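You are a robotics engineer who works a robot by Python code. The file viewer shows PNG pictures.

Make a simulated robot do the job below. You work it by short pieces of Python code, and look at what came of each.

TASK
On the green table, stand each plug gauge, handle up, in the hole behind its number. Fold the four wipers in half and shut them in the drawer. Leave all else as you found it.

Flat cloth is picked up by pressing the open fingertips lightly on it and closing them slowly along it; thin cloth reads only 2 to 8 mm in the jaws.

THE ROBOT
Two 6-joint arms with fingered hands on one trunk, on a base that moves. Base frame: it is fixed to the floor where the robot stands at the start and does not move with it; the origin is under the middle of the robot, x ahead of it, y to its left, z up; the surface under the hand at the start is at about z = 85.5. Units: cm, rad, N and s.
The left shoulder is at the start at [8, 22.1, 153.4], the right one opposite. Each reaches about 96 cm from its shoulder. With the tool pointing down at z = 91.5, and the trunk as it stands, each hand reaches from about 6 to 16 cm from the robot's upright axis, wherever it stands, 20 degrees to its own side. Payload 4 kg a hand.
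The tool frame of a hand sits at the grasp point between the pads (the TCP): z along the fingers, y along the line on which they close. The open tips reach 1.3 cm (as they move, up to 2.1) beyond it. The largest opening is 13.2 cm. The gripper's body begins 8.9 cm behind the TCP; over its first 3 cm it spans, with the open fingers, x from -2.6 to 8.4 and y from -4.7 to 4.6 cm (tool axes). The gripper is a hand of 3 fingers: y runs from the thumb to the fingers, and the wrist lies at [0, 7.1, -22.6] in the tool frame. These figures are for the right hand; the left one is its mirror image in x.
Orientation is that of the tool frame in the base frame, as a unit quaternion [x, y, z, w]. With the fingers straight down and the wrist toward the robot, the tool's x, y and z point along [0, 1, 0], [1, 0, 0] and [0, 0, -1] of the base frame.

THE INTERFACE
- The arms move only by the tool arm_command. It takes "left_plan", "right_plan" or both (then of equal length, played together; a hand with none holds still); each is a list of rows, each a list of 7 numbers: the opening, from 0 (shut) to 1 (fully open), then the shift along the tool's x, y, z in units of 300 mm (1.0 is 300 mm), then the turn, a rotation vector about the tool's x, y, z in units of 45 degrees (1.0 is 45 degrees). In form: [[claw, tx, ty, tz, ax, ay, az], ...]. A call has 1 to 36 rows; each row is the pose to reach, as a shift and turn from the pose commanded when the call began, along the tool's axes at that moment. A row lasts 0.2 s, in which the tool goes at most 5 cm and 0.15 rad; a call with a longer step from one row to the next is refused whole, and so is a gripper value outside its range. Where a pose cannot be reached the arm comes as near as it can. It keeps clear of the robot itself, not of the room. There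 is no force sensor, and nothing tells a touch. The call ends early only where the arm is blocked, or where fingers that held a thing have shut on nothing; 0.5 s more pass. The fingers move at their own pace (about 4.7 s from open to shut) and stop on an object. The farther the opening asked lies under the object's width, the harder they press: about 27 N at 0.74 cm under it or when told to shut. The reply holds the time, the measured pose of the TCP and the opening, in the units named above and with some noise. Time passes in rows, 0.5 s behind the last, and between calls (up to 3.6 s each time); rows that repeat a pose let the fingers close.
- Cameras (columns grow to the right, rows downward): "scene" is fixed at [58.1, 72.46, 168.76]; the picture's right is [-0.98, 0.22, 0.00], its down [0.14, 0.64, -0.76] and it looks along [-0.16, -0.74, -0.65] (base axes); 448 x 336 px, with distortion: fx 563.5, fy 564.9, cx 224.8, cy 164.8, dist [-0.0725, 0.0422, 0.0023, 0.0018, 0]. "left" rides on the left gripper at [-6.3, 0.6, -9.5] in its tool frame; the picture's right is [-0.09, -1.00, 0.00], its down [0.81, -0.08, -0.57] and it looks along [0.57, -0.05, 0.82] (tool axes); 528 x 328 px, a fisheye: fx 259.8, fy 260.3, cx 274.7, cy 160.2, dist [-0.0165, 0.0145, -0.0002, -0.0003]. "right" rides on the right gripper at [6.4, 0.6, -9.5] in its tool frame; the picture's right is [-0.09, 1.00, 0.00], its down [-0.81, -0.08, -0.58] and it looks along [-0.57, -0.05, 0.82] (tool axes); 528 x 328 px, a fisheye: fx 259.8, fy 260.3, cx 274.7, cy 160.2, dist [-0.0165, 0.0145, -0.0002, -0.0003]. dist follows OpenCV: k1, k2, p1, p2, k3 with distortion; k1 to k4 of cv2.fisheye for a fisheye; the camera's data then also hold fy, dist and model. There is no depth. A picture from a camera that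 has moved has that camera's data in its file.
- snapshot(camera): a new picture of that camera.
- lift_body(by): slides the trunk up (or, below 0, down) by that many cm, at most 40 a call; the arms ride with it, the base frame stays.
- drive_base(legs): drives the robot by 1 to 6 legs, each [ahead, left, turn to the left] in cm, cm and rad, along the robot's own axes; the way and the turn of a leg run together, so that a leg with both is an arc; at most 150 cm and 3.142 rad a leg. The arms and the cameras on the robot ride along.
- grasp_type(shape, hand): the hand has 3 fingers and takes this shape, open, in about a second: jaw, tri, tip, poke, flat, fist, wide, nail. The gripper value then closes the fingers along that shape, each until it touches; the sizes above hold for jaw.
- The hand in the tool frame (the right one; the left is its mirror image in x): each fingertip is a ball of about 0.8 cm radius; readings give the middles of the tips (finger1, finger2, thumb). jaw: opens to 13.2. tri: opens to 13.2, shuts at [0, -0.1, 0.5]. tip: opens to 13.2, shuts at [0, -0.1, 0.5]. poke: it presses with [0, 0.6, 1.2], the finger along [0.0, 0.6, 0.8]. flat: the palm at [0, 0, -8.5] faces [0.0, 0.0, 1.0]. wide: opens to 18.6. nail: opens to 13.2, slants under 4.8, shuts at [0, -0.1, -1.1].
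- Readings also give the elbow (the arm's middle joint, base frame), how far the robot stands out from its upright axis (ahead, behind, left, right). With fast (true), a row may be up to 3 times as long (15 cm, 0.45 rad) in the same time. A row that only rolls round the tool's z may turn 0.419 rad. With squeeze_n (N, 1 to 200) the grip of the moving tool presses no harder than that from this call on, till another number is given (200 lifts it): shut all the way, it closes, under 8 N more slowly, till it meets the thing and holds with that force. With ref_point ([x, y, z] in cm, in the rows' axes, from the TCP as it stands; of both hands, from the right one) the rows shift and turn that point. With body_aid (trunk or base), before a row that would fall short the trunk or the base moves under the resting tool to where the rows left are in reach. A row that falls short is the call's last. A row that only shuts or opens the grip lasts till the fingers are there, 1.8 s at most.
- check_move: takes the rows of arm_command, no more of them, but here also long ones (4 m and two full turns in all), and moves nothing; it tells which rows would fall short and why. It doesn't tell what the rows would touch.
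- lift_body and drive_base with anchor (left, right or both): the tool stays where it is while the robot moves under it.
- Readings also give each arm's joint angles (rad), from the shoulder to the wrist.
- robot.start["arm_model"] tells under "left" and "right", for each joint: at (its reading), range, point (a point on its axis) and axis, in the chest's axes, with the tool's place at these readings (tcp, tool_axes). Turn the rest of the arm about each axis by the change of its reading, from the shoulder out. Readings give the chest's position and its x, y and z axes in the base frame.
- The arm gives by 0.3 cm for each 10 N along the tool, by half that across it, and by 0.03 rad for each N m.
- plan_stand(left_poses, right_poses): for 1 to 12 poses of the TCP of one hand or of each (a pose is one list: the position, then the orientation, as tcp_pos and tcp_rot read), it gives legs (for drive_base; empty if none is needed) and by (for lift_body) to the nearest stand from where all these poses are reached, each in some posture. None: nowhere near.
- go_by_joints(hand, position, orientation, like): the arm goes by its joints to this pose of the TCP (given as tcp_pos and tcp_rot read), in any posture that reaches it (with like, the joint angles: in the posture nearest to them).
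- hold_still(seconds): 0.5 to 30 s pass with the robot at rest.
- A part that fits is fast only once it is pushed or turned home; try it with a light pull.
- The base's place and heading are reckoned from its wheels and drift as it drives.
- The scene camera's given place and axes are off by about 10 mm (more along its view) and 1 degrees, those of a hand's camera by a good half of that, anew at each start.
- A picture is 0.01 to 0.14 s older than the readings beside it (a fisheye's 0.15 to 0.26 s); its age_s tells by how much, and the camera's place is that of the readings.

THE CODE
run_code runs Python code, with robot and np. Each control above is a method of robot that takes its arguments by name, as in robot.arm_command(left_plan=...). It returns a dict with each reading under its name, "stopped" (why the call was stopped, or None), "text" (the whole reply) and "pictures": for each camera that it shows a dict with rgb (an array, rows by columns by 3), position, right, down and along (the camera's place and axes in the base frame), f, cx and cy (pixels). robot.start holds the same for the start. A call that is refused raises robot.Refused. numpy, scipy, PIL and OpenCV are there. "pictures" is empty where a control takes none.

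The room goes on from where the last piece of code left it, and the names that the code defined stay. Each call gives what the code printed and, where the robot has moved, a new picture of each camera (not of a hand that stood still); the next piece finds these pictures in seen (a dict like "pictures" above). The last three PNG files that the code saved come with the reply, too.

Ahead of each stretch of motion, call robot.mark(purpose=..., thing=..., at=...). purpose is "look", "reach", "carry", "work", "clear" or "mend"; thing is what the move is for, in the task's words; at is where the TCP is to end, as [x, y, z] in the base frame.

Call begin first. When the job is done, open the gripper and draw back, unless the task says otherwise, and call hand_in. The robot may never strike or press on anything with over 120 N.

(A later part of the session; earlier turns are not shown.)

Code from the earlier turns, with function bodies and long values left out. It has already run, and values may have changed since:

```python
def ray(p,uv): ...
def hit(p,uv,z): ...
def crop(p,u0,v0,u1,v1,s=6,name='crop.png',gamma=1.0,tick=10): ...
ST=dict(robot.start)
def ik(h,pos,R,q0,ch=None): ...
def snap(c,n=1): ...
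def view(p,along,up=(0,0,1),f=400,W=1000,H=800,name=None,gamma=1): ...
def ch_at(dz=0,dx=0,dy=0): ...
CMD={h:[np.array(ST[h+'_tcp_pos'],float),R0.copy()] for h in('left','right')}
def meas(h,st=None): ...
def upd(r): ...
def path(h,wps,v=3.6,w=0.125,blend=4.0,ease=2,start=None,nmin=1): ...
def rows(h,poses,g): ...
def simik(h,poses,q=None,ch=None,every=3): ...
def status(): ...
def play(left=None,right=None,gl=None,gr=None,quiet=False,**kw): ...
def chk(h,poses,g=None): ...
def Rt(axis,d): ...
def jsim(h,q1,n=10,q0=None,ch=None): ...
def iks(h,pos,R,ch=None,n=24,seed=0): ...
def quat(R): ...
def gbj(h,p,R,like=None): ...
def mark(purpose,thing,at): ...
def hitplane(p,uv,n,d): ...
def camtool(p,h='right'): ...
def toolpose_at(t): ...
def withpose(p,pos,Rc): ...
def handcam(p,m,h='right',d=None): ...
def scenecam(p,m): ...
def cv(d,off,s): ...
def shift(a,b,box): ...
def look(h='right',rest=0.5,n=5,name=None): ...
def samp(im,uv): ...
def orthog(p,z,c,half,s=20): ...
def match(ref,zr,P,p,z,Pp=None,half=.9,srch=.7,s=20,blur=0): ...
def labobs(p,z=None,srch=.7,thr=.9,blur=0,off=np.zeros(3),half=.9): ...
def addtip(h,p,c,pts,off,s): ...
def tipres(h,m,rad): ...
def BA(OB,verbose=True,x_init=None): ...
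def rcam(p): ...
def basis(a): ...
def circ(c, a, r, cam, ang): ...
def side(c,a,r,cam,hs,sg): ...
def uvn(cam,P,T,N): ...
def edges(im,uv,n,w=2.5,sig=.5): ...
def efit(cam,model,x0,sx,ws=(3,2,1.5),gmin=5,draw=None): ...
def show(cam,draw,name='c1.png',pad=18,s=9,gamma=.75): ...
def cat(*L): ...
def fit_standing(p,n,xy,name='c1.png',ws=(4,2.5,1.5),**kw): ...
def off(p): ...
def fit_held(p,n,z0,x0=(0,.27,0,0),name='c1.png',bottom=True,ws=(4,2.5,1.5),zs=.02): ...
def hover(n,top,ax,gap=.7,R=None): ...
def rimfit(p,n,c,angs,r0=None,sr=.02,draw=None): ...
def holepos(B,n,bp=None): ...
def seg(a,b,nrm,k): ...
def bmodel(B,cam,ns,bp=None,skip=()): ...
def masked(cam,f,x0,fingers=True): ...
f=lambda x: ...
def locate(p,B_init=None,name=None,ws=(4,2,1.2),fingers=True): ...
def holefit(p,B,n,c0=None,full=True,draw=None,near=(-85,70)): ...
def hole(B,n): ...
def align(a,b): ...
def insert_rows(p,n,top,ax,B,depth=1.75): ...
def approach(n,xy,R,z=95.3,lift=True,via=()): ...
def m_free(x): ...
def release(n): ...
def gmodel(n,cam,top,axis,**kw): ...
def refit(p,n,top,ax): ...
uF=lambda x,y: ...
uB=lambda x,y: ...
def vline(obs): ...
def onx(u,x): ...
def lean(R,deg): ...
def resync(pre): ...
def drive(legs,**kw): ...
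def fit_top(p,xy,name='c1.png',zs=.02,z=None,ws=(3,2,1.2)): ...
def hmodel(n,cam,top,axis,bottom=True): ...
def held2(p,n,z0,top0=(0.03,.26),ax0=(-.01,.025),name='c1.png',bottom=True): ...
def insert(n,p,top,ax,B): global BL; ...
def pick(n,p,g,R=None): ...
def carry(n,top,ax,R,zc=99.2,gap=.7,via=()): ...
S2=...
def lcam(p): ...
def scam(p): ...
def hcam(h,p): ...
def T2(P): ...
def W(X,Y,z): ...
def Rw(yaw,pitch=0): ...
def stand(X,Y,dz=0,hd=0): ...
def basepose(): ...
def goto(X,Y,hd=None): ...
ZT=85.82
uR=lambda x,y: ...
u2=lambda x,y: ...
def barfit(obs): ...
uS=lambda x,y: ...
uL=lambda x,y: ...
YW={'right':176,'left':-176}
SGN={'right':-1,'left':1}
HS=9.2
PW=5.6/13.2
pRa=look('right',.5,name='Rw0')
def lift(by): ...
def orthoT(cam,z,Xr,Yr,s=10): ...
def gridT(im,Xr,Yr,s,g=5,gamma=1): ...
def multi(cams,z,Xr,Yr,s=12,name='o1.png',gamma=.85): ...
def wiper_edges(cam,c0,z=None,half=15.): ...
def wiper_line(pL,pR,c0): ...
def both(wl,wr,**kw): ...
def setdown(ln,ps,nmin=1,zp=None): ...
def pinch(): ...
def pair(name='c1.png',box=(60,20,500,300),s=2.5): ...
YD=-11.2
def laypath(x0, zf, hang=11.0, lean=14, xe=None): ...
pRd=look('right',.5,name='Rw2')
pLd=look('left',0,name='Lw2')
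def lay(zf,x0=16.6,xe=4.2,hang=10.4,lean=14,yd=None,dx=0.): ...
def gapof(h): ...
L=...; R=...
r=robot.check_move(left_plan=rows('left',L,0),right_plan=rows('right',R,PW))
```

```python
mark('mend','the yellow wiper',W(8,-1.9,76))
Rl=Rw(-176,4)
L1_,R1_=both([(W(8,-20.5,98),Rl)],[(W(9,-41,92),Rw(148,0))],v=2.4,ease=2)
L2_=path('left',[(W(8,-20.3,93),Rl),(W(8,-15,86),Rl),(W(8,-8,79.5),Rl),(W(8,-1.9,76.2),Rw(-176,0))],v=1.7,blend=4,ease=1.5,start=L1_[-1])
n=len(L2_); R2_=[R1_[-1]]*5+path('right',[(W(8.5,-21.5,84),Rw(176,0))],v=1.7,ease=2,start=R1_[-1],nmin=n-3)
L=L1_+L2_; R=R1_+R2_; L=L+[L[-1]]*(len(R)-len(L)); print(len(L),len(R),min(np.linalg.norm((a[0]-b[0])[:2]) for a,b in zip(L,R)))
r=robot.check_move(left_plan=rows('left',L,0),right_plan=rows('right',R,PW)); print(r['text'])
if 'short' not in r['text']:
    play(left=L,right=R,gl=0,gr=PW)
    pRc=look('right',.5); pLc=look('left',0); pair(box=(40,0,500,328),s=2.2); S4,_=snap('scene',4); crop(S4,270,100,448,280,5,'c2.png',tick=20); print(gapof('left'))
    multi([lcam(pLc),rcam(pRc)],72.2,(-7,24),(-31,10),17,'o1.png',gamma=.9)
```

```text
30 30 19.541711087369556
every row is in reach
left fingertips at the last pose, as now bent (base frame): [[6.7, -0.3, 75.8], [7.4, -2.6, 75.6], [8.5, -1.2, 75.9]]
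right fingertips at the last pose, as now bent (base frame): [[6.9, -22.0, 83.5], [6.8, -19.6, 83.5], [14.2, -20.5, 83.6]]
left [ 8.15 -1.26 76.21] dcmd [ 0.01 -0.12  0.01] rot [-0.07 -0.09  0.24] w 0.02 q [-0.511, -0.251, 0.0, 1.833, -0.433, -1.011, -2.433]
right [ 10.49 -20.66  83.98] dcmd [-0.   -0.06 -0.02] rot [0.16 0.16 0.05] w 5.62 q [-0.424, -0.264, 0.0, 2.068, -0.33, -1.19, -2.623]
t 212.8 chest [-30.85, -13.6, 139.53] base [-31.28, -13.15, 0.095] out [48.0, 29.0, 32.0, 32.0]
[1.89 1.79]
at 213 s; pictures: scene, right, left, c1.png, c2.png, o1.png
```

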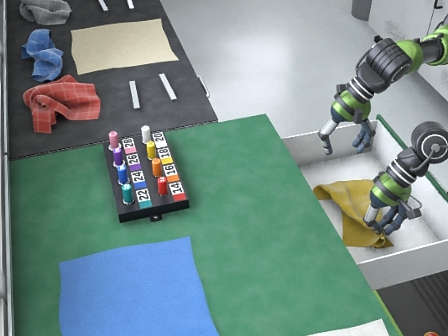

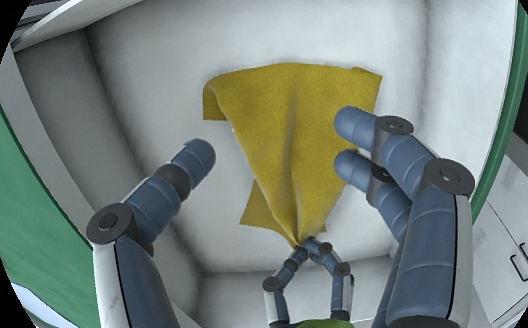

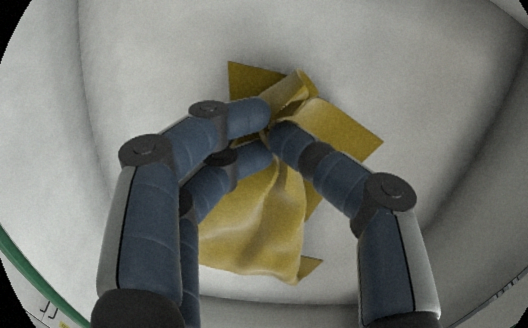

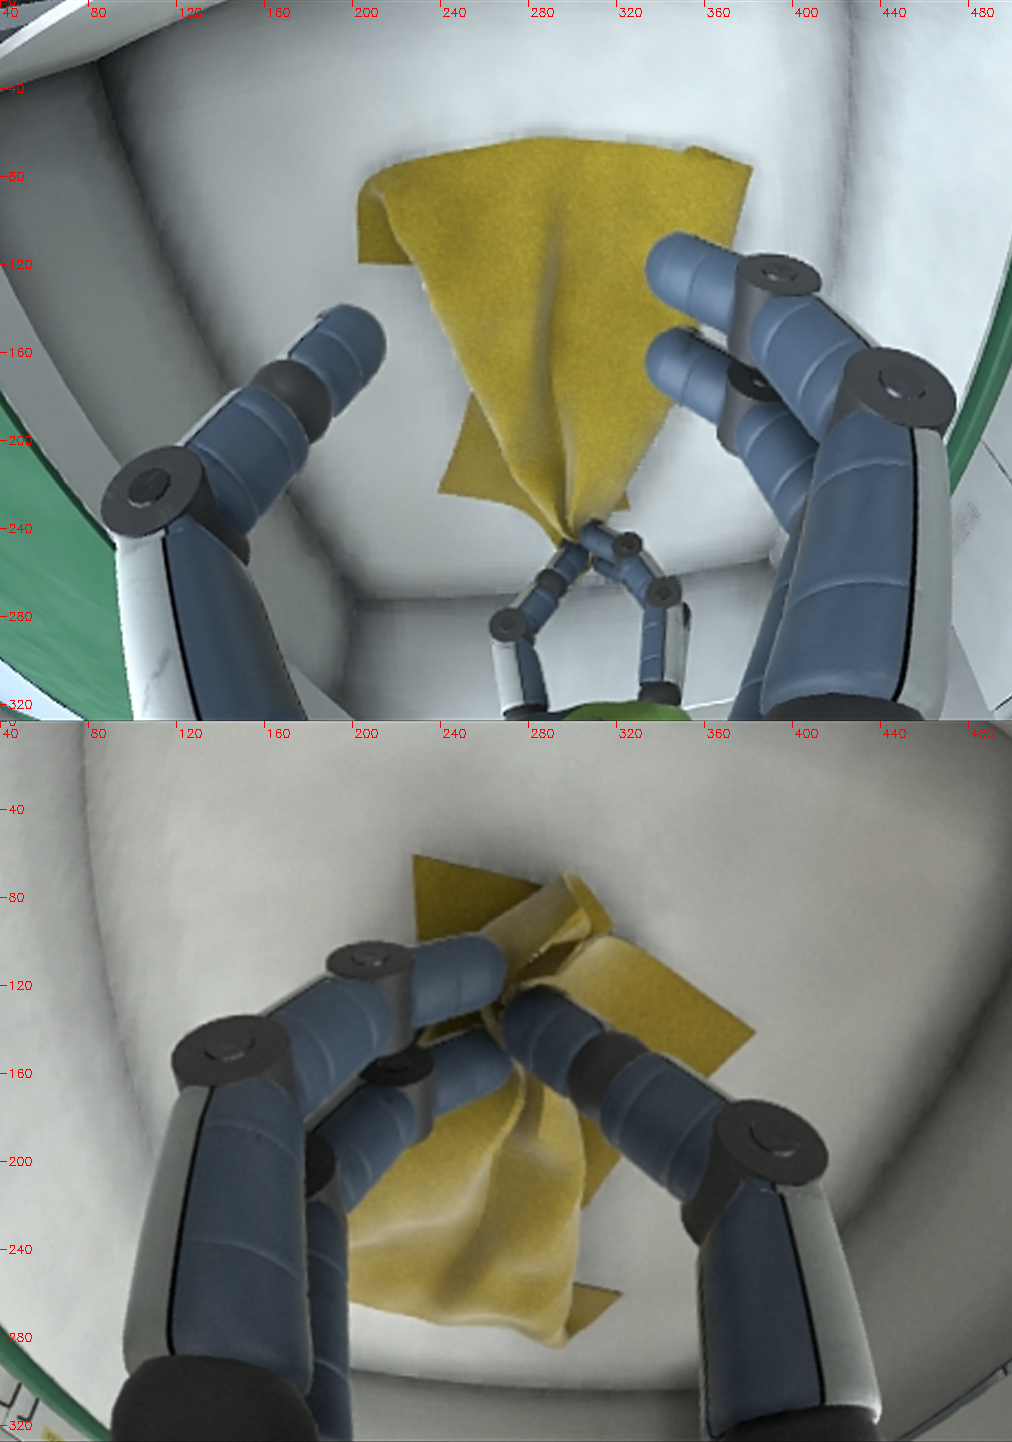

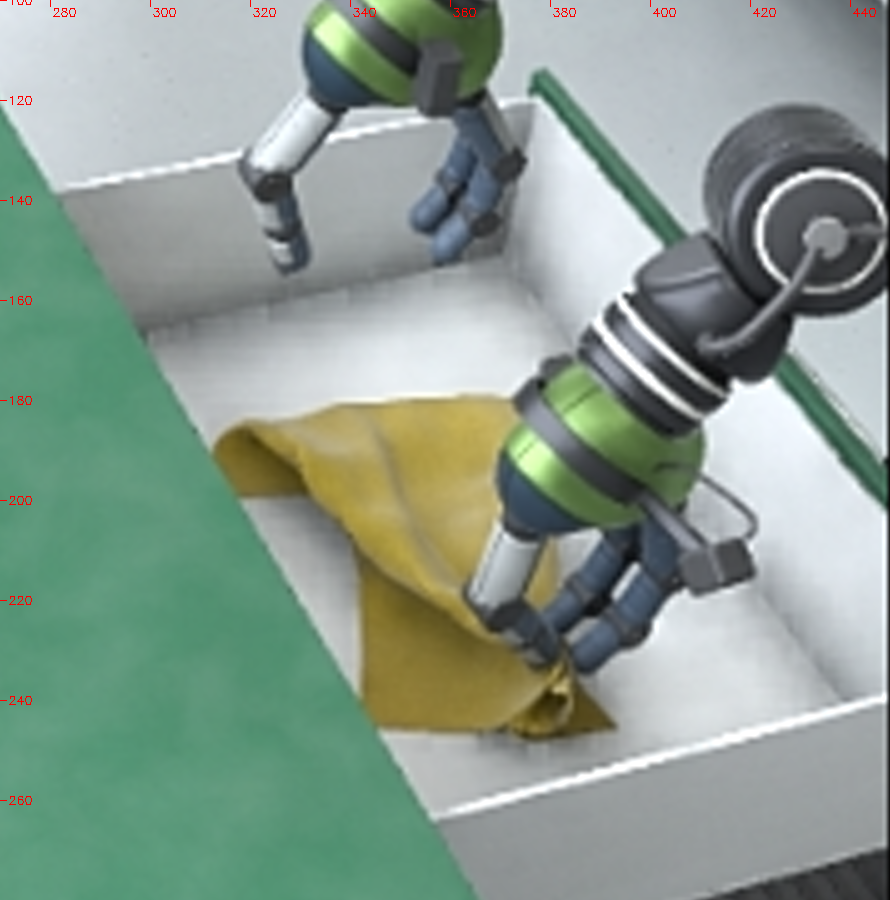

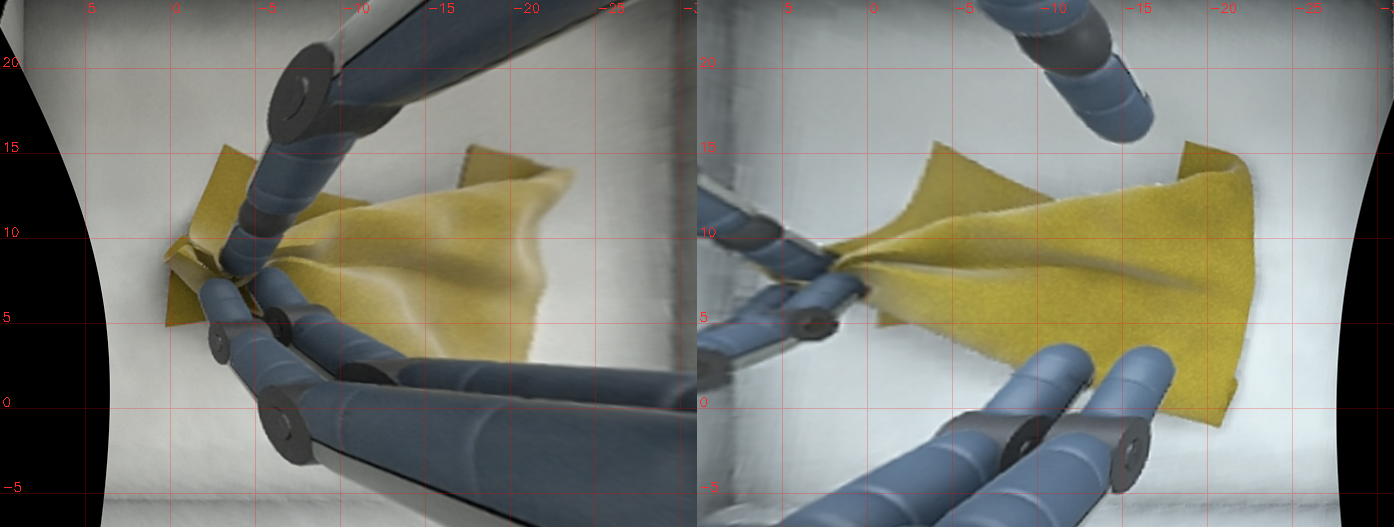

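```python
PW=3.9/13.2
mark('mend','the yellow wiper',W(7.4,-19.6,73))
Rr=Rw(176); o=off(pRc); tg=W(7.4,-19.6,72.75)-o
RP=path('right',[(tg+[0,0,4],Rr),(tg+[0,0,1.],Rr)],v=2,blend=2,ease=1.5)+[(tg+[0,0,dz],Rr) for dz in(.6,.3,.1,0)]
play(right=RP,gr=PW,quiet=True)
print('z',meas('right')[0][2],'give',(meas('right')[0]-CMD['right'][0]-o).round(2),ST['right_width'],ST['right_fingertips'])
```

```text
z 72.92 give [-0.07  0.04  0.17] 3.91 [[1.16, 2.72, 0.53], [-1.24, 2.72, 0.49], [-0.03, -2.83, 0.4]]
at 216 s; pictures: scene, right
```

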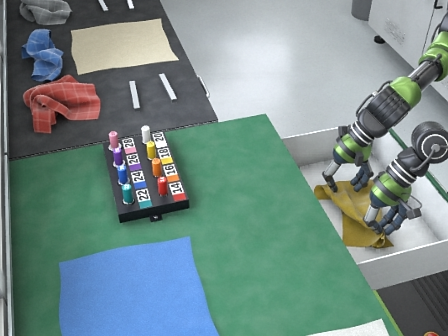

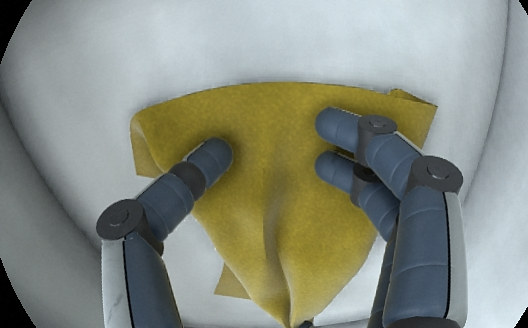

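```python
r=play(right=[tuple(CMD['right'])],gr=0,quiet=True,squeeze_n=20)
pRc=look('right',.5); pLc=look('left',0); print('z',meas('right')[0][2],ST['right_width'],ST['right_fingertips'],gapof('right'))
crop(pRc,140,40,440,260,4,'c1.png',tick=40); S4,_=snap('scene',4); crop(S4,300,140,420,260,7,'c2.png',tick=20)
```

```text
z 72.98 0.0 [[1.27, 0.95, 0.43], [-1.14, 0.59, 0.62], [0.0, -0.56, 0.42]] [1.97 1.63]
at 219 s; pictures: scene, right, c1.png, c2.png
```

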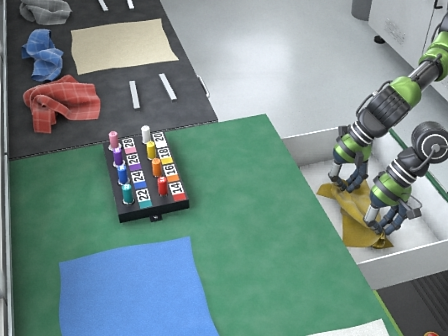

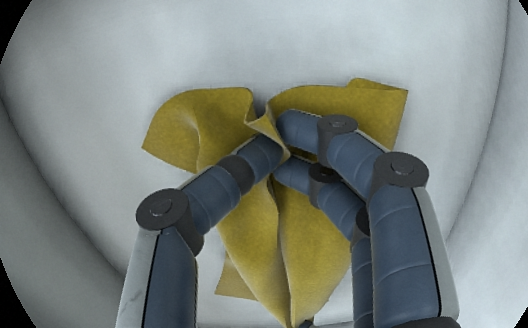

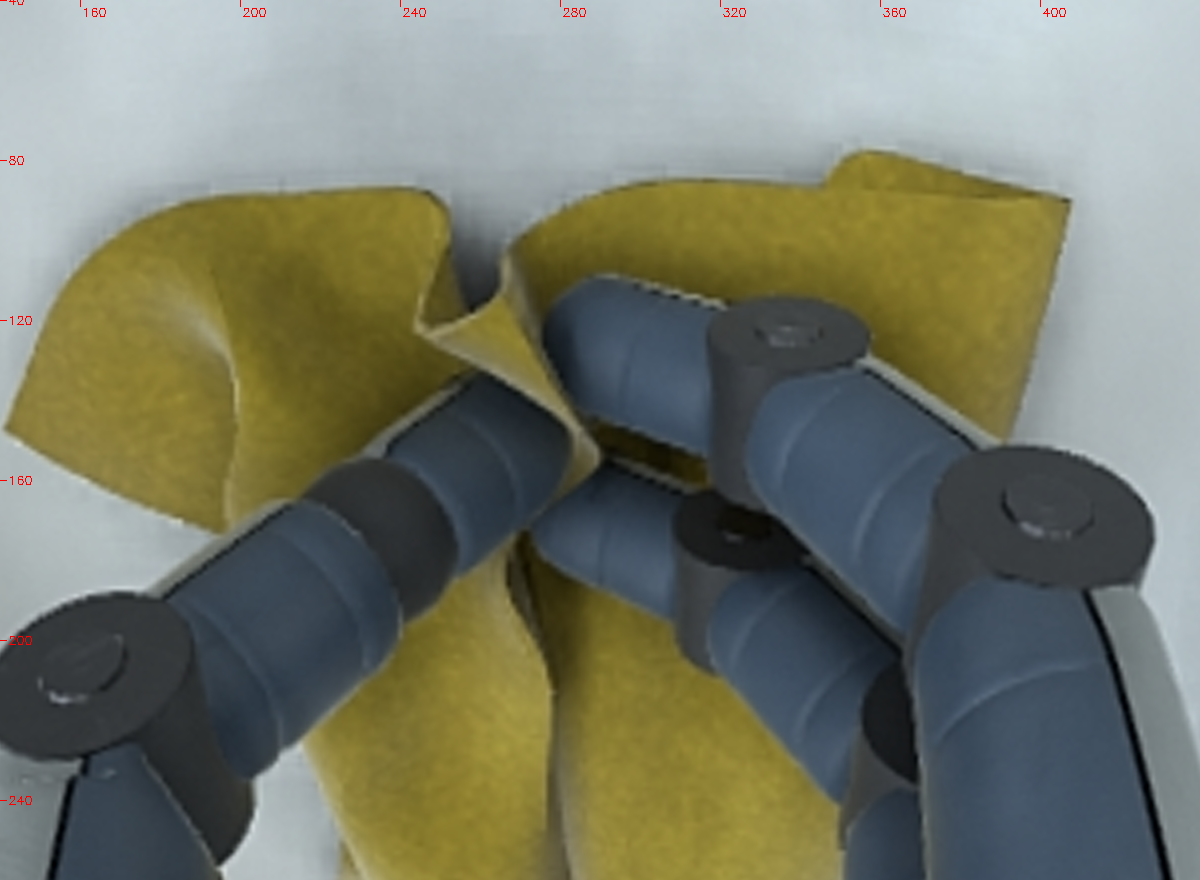

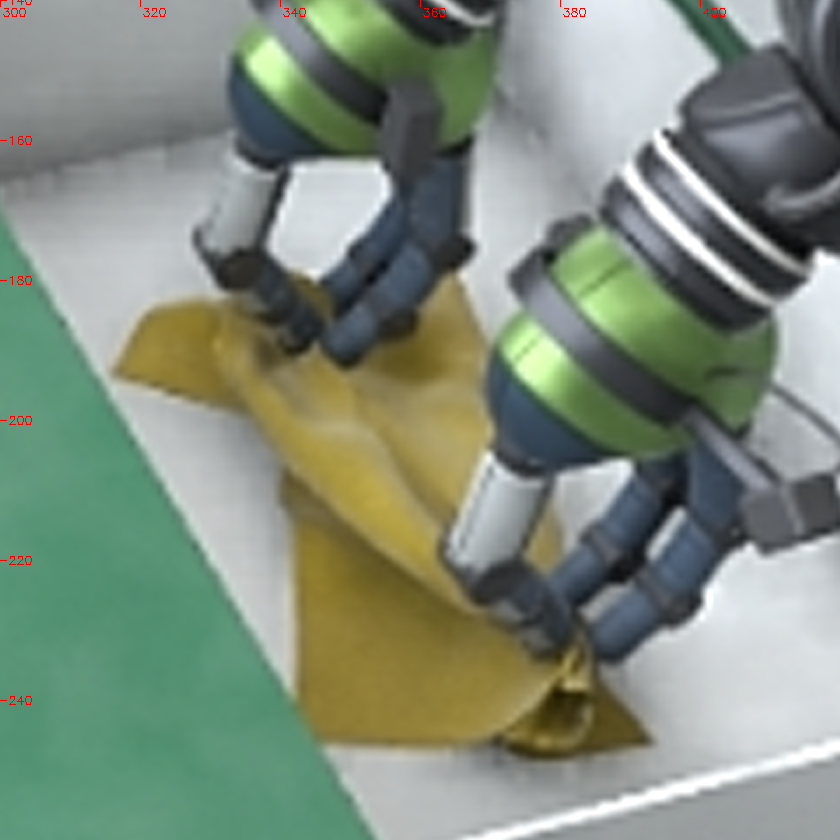

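```python
mark('mend','the yellow wiper',W(16.3,-19.8,87))
yl,yr=-2.1,-19.9
L,R=both([(W(8.5,-2,79),Rw(-176,0)),(W(11,yl,86),Rw(-176,5)),(W(16.3,yl,87),Rw(-176,8))],[(W(8,-19.6,79),Rw(176,0)),(W(11,yr,86),Rw(176,5)),(W(16.3,yr,87),Rw(176,8))],v=1.4,blend=3,ease=2)
print(max(np.linalg.norm(a[0]-b[0]) for a,b in zip(L,R)))
play(left=L,right=R,gl=0,gr=0,quiet=True)
pRc=look('right',.5); pLc=look('left',0); print(gapof('left'),gapof('right')); pair(box=(120,0,440,328),s=2.2); S4,_=snap('scene',4); crop(S4,270,100,448,280,5,'c2.png',tick=20)
```

```text
17.96533753995529
[1.89 1.79] [1.91 1.49]
at 224 s; pictures: scene, right, left, c1.png, c2.png
```

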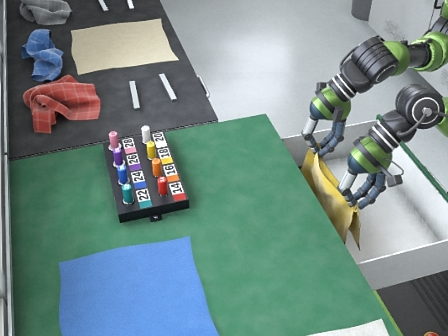

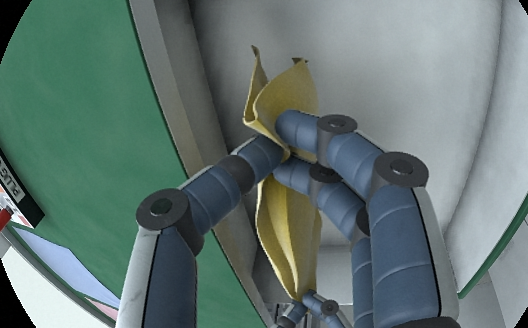

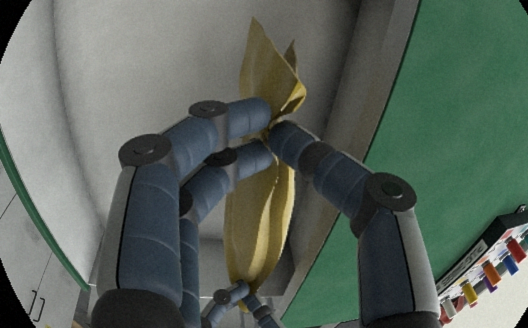

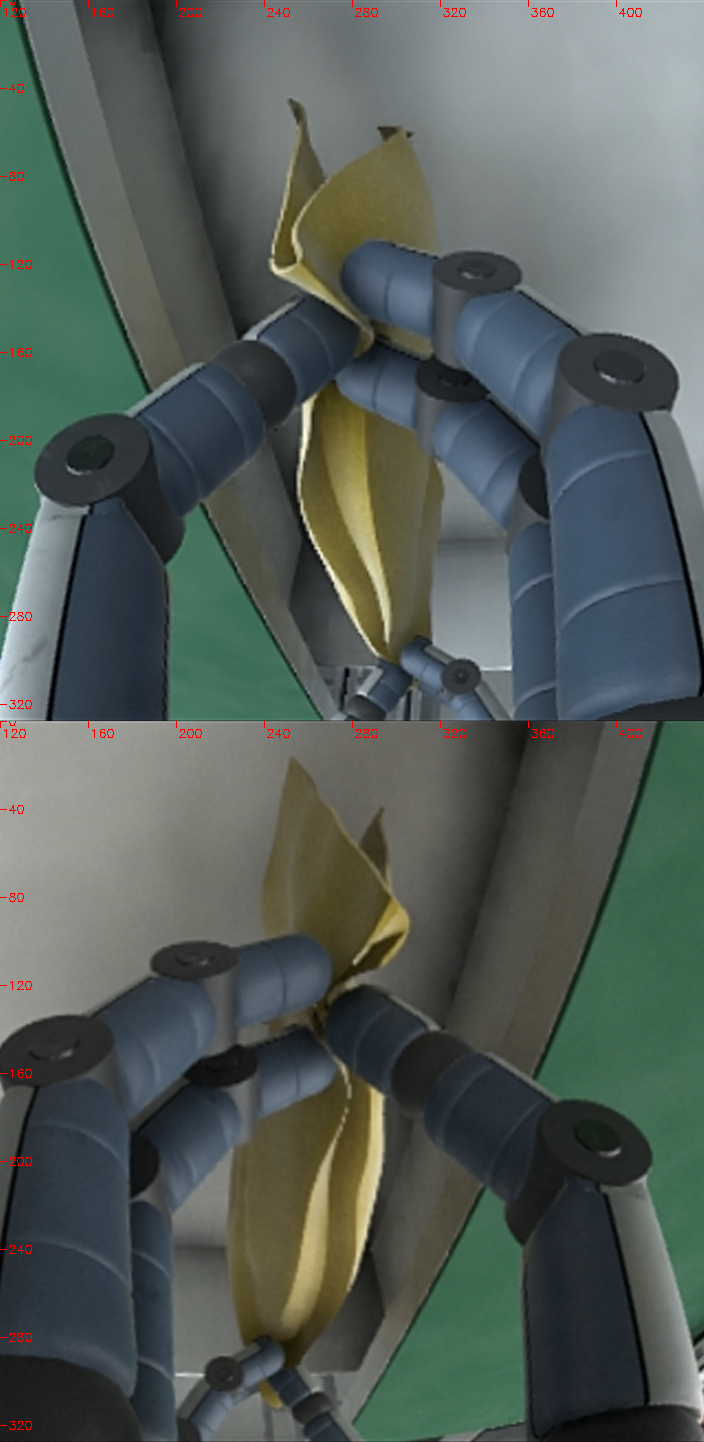

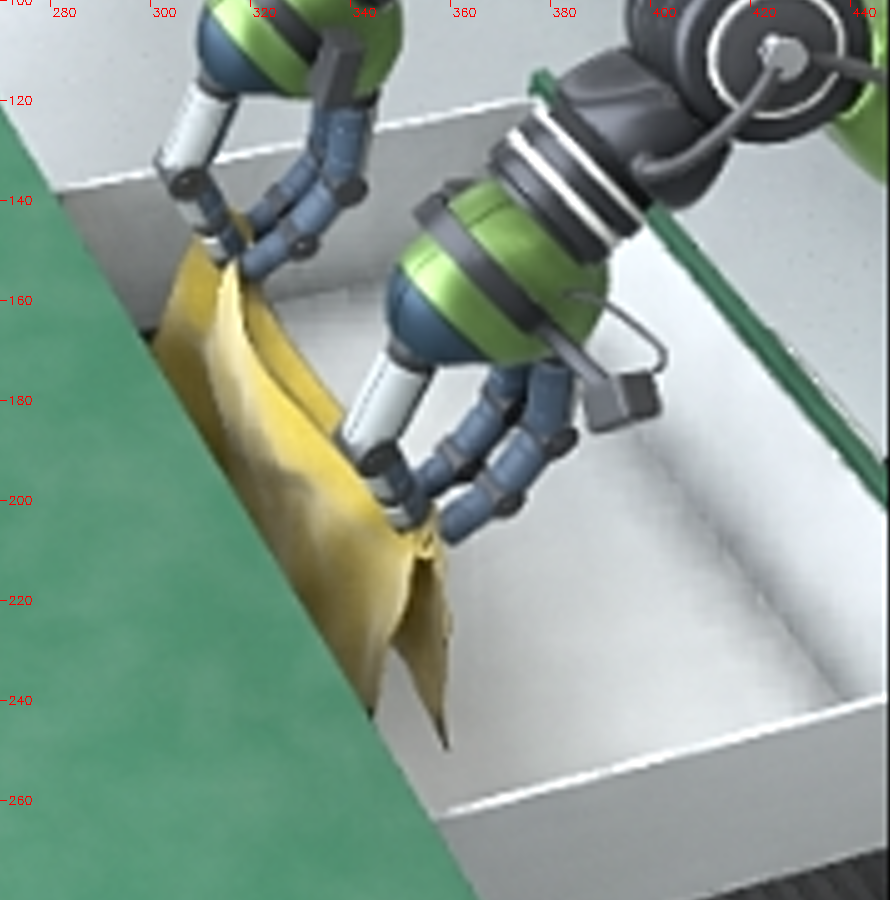

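```python
def stroke(zf,x0=16.4,xe=4.0,hang=10.8,lean=14,yd=-11.,sp=9.05,pre=(),zend=2.6):
    zt=zf+hang
    pts=list(pre)+[(x0,zt+.4,9)]; pts2=[(x0-3.6,zt-1.9,11),(x0-8.6,zf+5.0,lean),(xe,zf+zend,lean)]
    f=lambda P,h:[(W(x,yd+SGN[h]*sp,z),Rw(YW[h],p)) for x,z,p in P]
    La,Ra_=both(f(pts,'left'),f(pts,'right'),v=2.2,blend=3,ease=2)
    Lb=path('left',f(pts2,'left'),v=1.1,blend=2.5,ease=1,start=La[-1],nmin=15); Rb_=path('right',f(pts2,'right'),v=1.1,blend=2.5,ease=1,start=Ra_[-1],nmin=15)
    return La+Lb,Ra_+Rb_
mark('carry','the yellow wiper',W(4,-20,74.3))
L,R=stroke(71.7); play(left=L,right=R,gl=0,gr=0,quiet=True)
pRc=look('right',0); pLc=look('left',0); print(gapof('left'),gapof('right')); pair(box=(40,0,500,328),s=2.2); S4,_=snap('scene',4); crop(S4,290,130,448,280,6,'c2.png',tick=20)
```

```text
[1.89 1.79] [1.91 1.49]
at 229 s; pictures: scene, right, left, c1.png, c2.png
```

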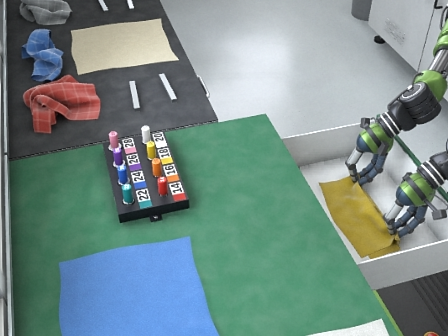

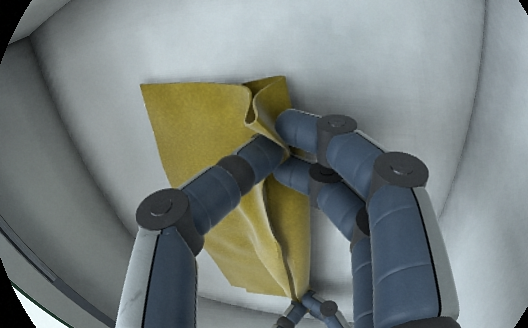

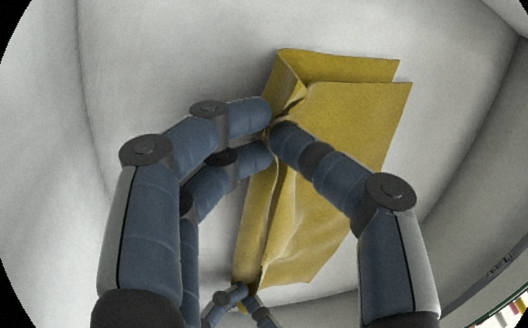

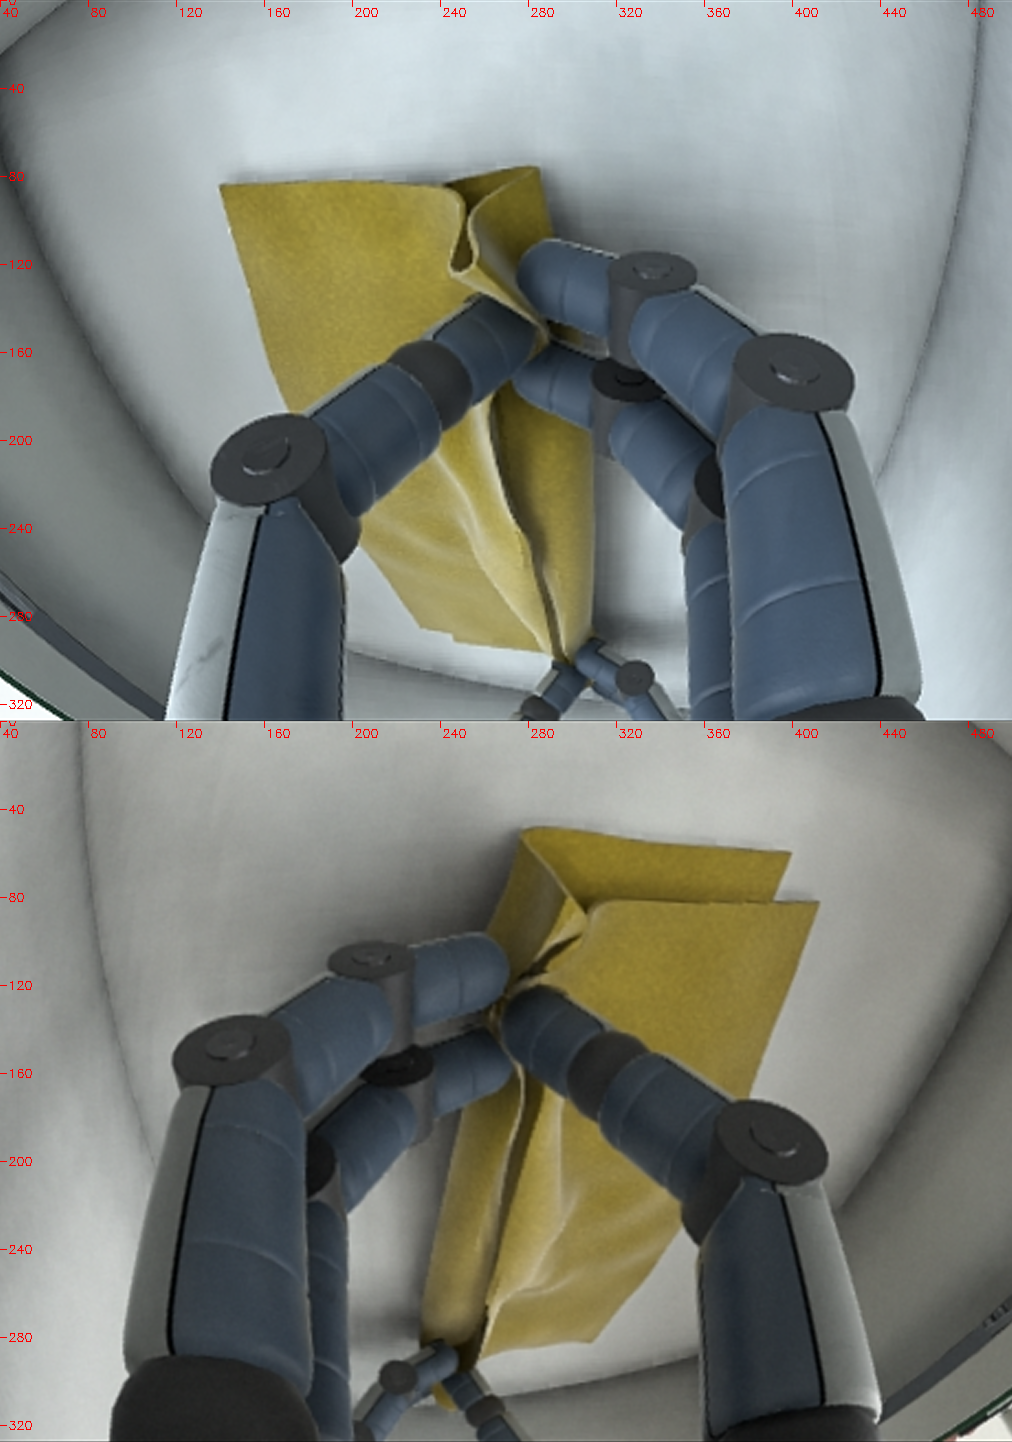

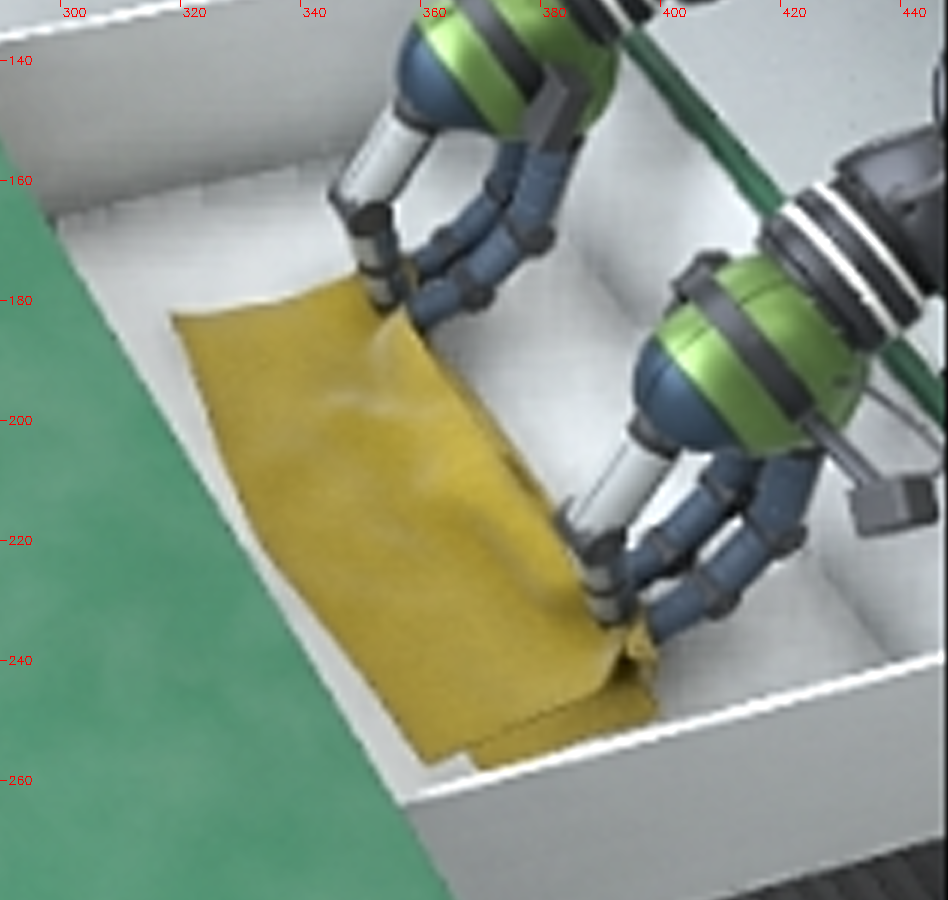

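```python
def letgo(zf,xe=2.8,yd=-11.,sp=9.05,zend=2.5,drag=True,ztop=88.):
    f=lambda P,h:[(W(x,yd+SGN[h]*sp,z),Rw(YW[h],p)) for x,z,p in P]
    z=zf+zend
    P=([(xe+.8,z+.05,13.5),(xe+.3,z,12.8),(xe,z,12)] if drag else []); n0=len(P)
    P+=[(xe-.1*k,z,12-.3*k) for k in range(1,8)]
    g=[0]*n0+[PW]*7
    L,R=f(P,'left'),f(P,'right'); P2=[(xe-.5,z+4,8),(xe+4,ztop,2)]
    L2=path('left',f(P2,'left'),v=1.8,blend=3,ease=2,start=L[-1]); R2=path('right',f(P2,'right'),v=1.8,blend=3,ease=2,start=R[-1])
    return play(left=L+L2,right=R+R2,gl=g,gr=g,quiet=True)
mark('clear','the yellow wiper',W(6.8,-20,88))
letgo(71.7)
pRc=look('right',.5,name='Rw3'); pLc=look('left',0,name='Lw3'); S4,_=snap('scene',4); crop(S4,290,130,448,280,6,'c2.png',tick=20)
multi([lcam(pLc),rcam(pRc)],71.9,(-7,20),(-28,7),20,'o1.png',gamma=.9)
```

```text
at 234 s; pictures: scene, right, left, c2.png, o1.png
```

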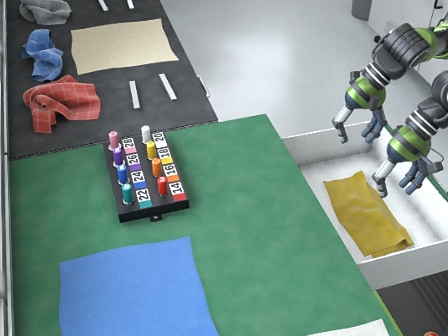

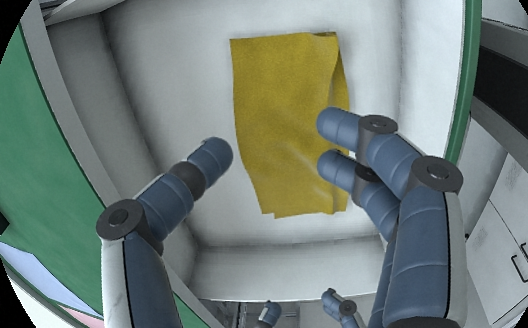

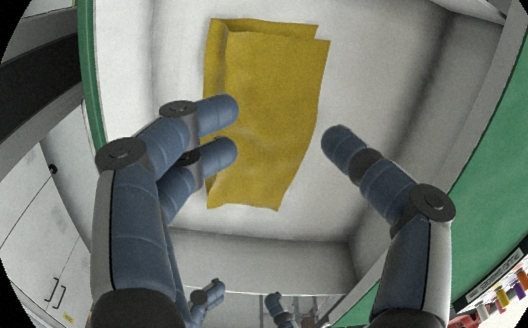

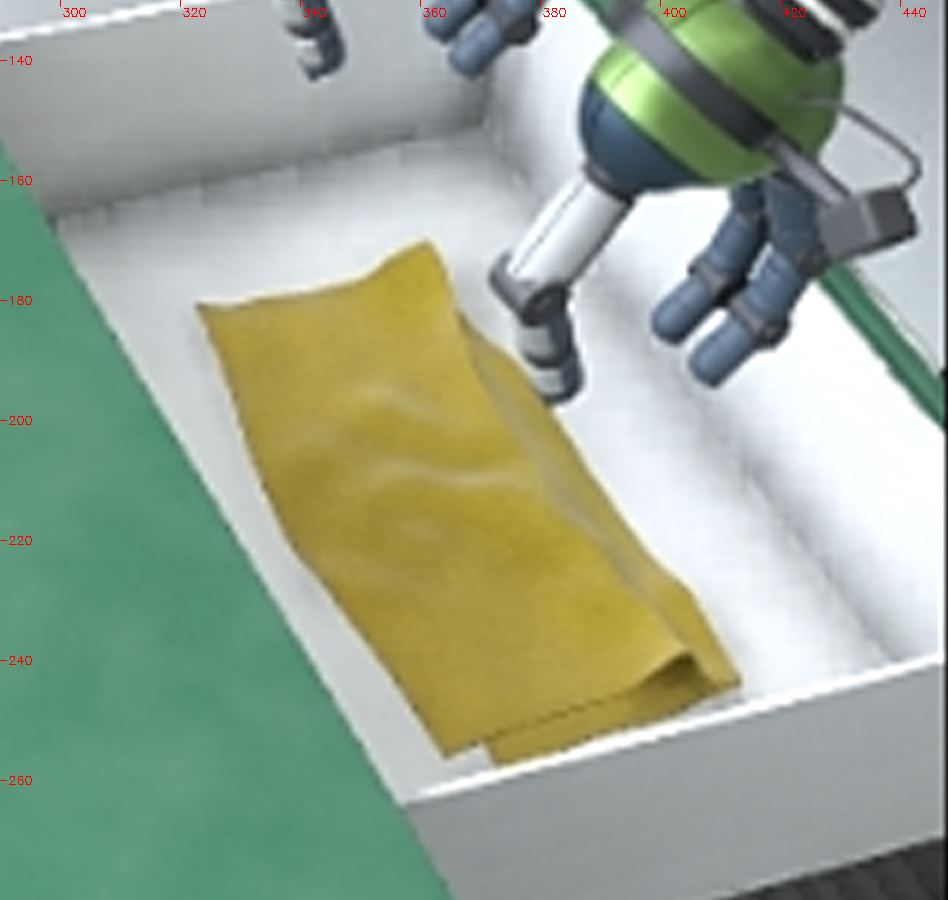

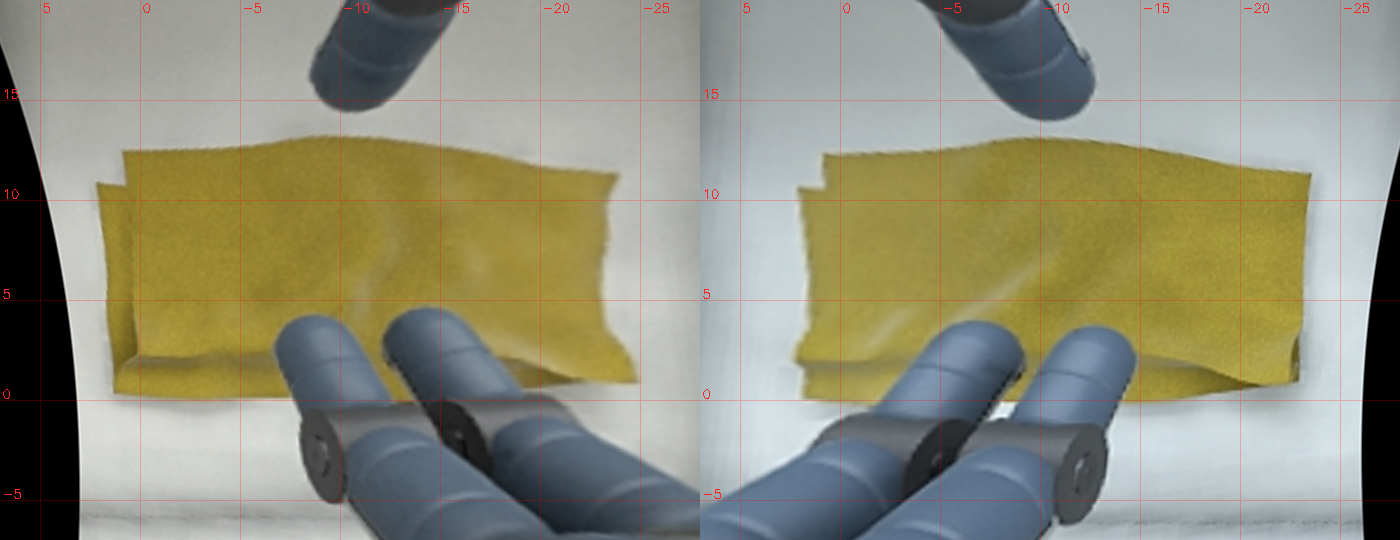

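```python
crop(pRa,380,0,528,130,6,'c1.png',gamma=.6,tick=20)
ch=stand(-12,7.85,-14)
for z in(97,86.8): print(ik('right',W(64.2,7.6-HS,z),Rw(178),[-.25,.5,0,1,-.3,-1,-2.7],ch))
cS=scam(S2); r_=ray(cS,[(398,52),(352,262),(413,70)]); c=cS['position']
for y in(-8,-6,6,8): print(y,(c+r_*((y-c[1])/r_[:,1])[:,None]).round(1).tolist())
crop(S2,330,0,448,336,3,'c2.png',tick=20)
```

```text
(array([-0.2 ,  0.77,  0.  ,  1.04, -0.17, -1.13, -2.88]), np.float64(5.532016007147669e-14))
(array([-0.2 ,  0.78,  0.  ,  0.72, -0.21, -0.83, -2.81]), np.float64(2.8614605138623635e-13))
-8 [[9.5, -8.0, 117.1], [8.7, -8.0, 56.8], [5.5, -8.0, 112.8]]
-6 [[10.7, -6.0, 118.3], [9.9, -6.0, 59.5], [6.9, -6.0, 114.2]]
6 [[18.0, 6.0, 126.0], [17.3, 6.0, 76.2], [14.7, 6.0, 122.5]]
8 [[19.2, 8.0, 127.3], [18.5, 8.0, 78.9], [16.0, 8.0, 123.9]]
at 234 s; pictures: c1.png, c2.png
```

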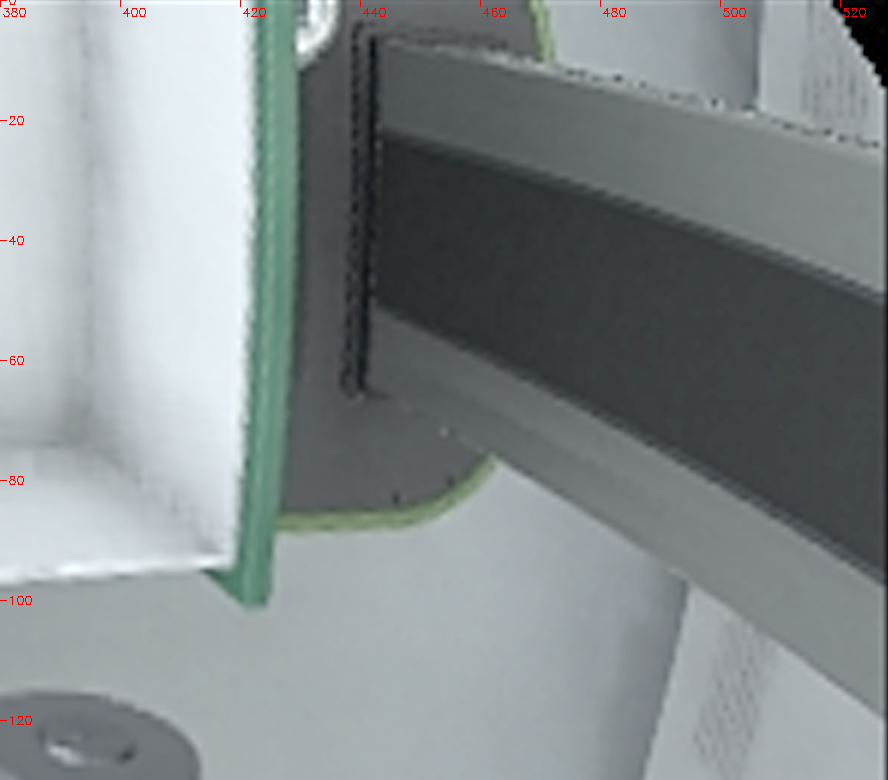

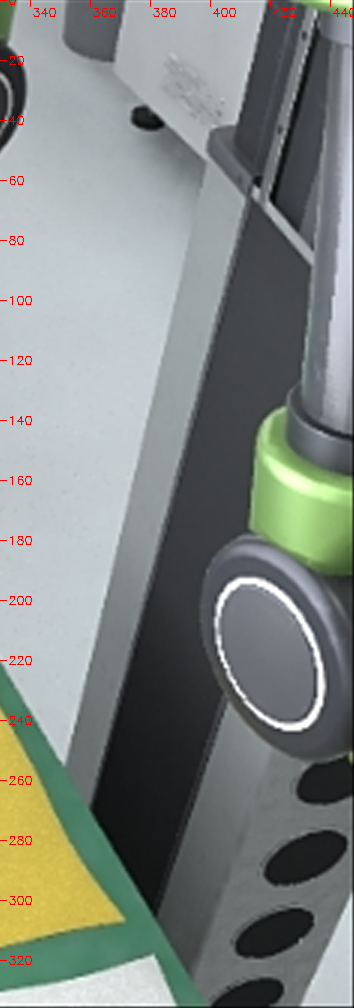

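```python
ft=T2(hit(rcam(pRa),[(442.5,6),(441.5,65)],25.5)); print(ft, 'rel',ft[:,0]+42.2, ft[:,1]-8)
front=(ft[:,0]+42.2).max(); XF=-12.5; print('gap to handle',-11.7-(XF+front))
YW={'right':178,'left':-178}
def reach_out(Xs,Ys,c0,name):
    """hands to the pose they keep while the base drives to (Xs,Ys)"""
    p,_=basepose(); b=T2(np.r_[p,0]); mark('reach',name,W(c0[0],c0[1]-HS,87))
    tg={h:W(c0[0]-Xs+b[0],c0[1]-Ys+b[1]+SGN[h]*HS,97.) for h in SGN}
    ws={h:[(np.r_[(CMD[h][0]*.8+tg[h]*.2)[:2],97.],Rw(YW[h])),(tg[h],Rw(YW[h]))] for h in SGN}
    L,R=both(ws['left'],ws['right'],v=3.6,blend=7,ease=2)
    r=robot.check_move(left_plan=rows('left',L,PW),right_plan=rows('right',R,PW))
    if 'short' in r['text']: print(r['text']); return None
    r=play(left=L,right=R,gl=PW,gr=PW,quiet=True)
    if r['stopped']: return None
    r=goto(Xs,Ys)
    if r['stopped']: return None
    pR_=look('right',.5); pL_=look('left',0)
    multi([lcam(pL_),rcam(pR_)],ZT,(c0[0]-17,c0[0]+17),(c0[1]-17,c0[1]+17),16)
    return {'left':pL_,'right':pR_}
if -11.7-(XF+front)>5:
    ps=reach_out(XF,7.7,(63.8,7.7),'the blue wiper')
    if ps: ln=wiper_line(ps['left'],ps['right'],(63.4,7.7))
```

```text
[[-49.4   -4.81  25.5 ]
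 [-50.16  20.52  25.5 ]] rel [-7.2  -7.96] [-12.81  12.52]
gap to handle 7.9999999999999964
leg [19.27 18.33] 0.01895856326582379
left [61.37 22.07 97.03] dcmd [ 0.04 -0.08  0.07] rot [0.16 0.01 0.29] w 4.0 q [-0.215, 0.747, 0.0, 1.087, -0.18, -1.155, -2.873]
right [63.07  3.93 96.88] dcmd [-0.03  0.07 -0.08] rot [0.16 0.01 0.31] w 3.92 q [-0.213, 0.742, 0.0, 1.091, -0.168, -1.152, -2.885]
t 240.1 chest [-13.2, 5.62, 139.53] base [-13.88, 5.87, 0.098] out [83.0, 29.0, 31.0, 31.0]
{'far': [60, 56], 'near': [32, 25], 'left': [83, 84], 'right': [76, 84]}
right near 50.6 far 75.45 -> [63.03 -2.1 ]
left near 51.25 far 75.95 -> [63.6 16.3]
sides 19.85 -5.65
at 241 s; pictures: scene, right, left, o1.png
```

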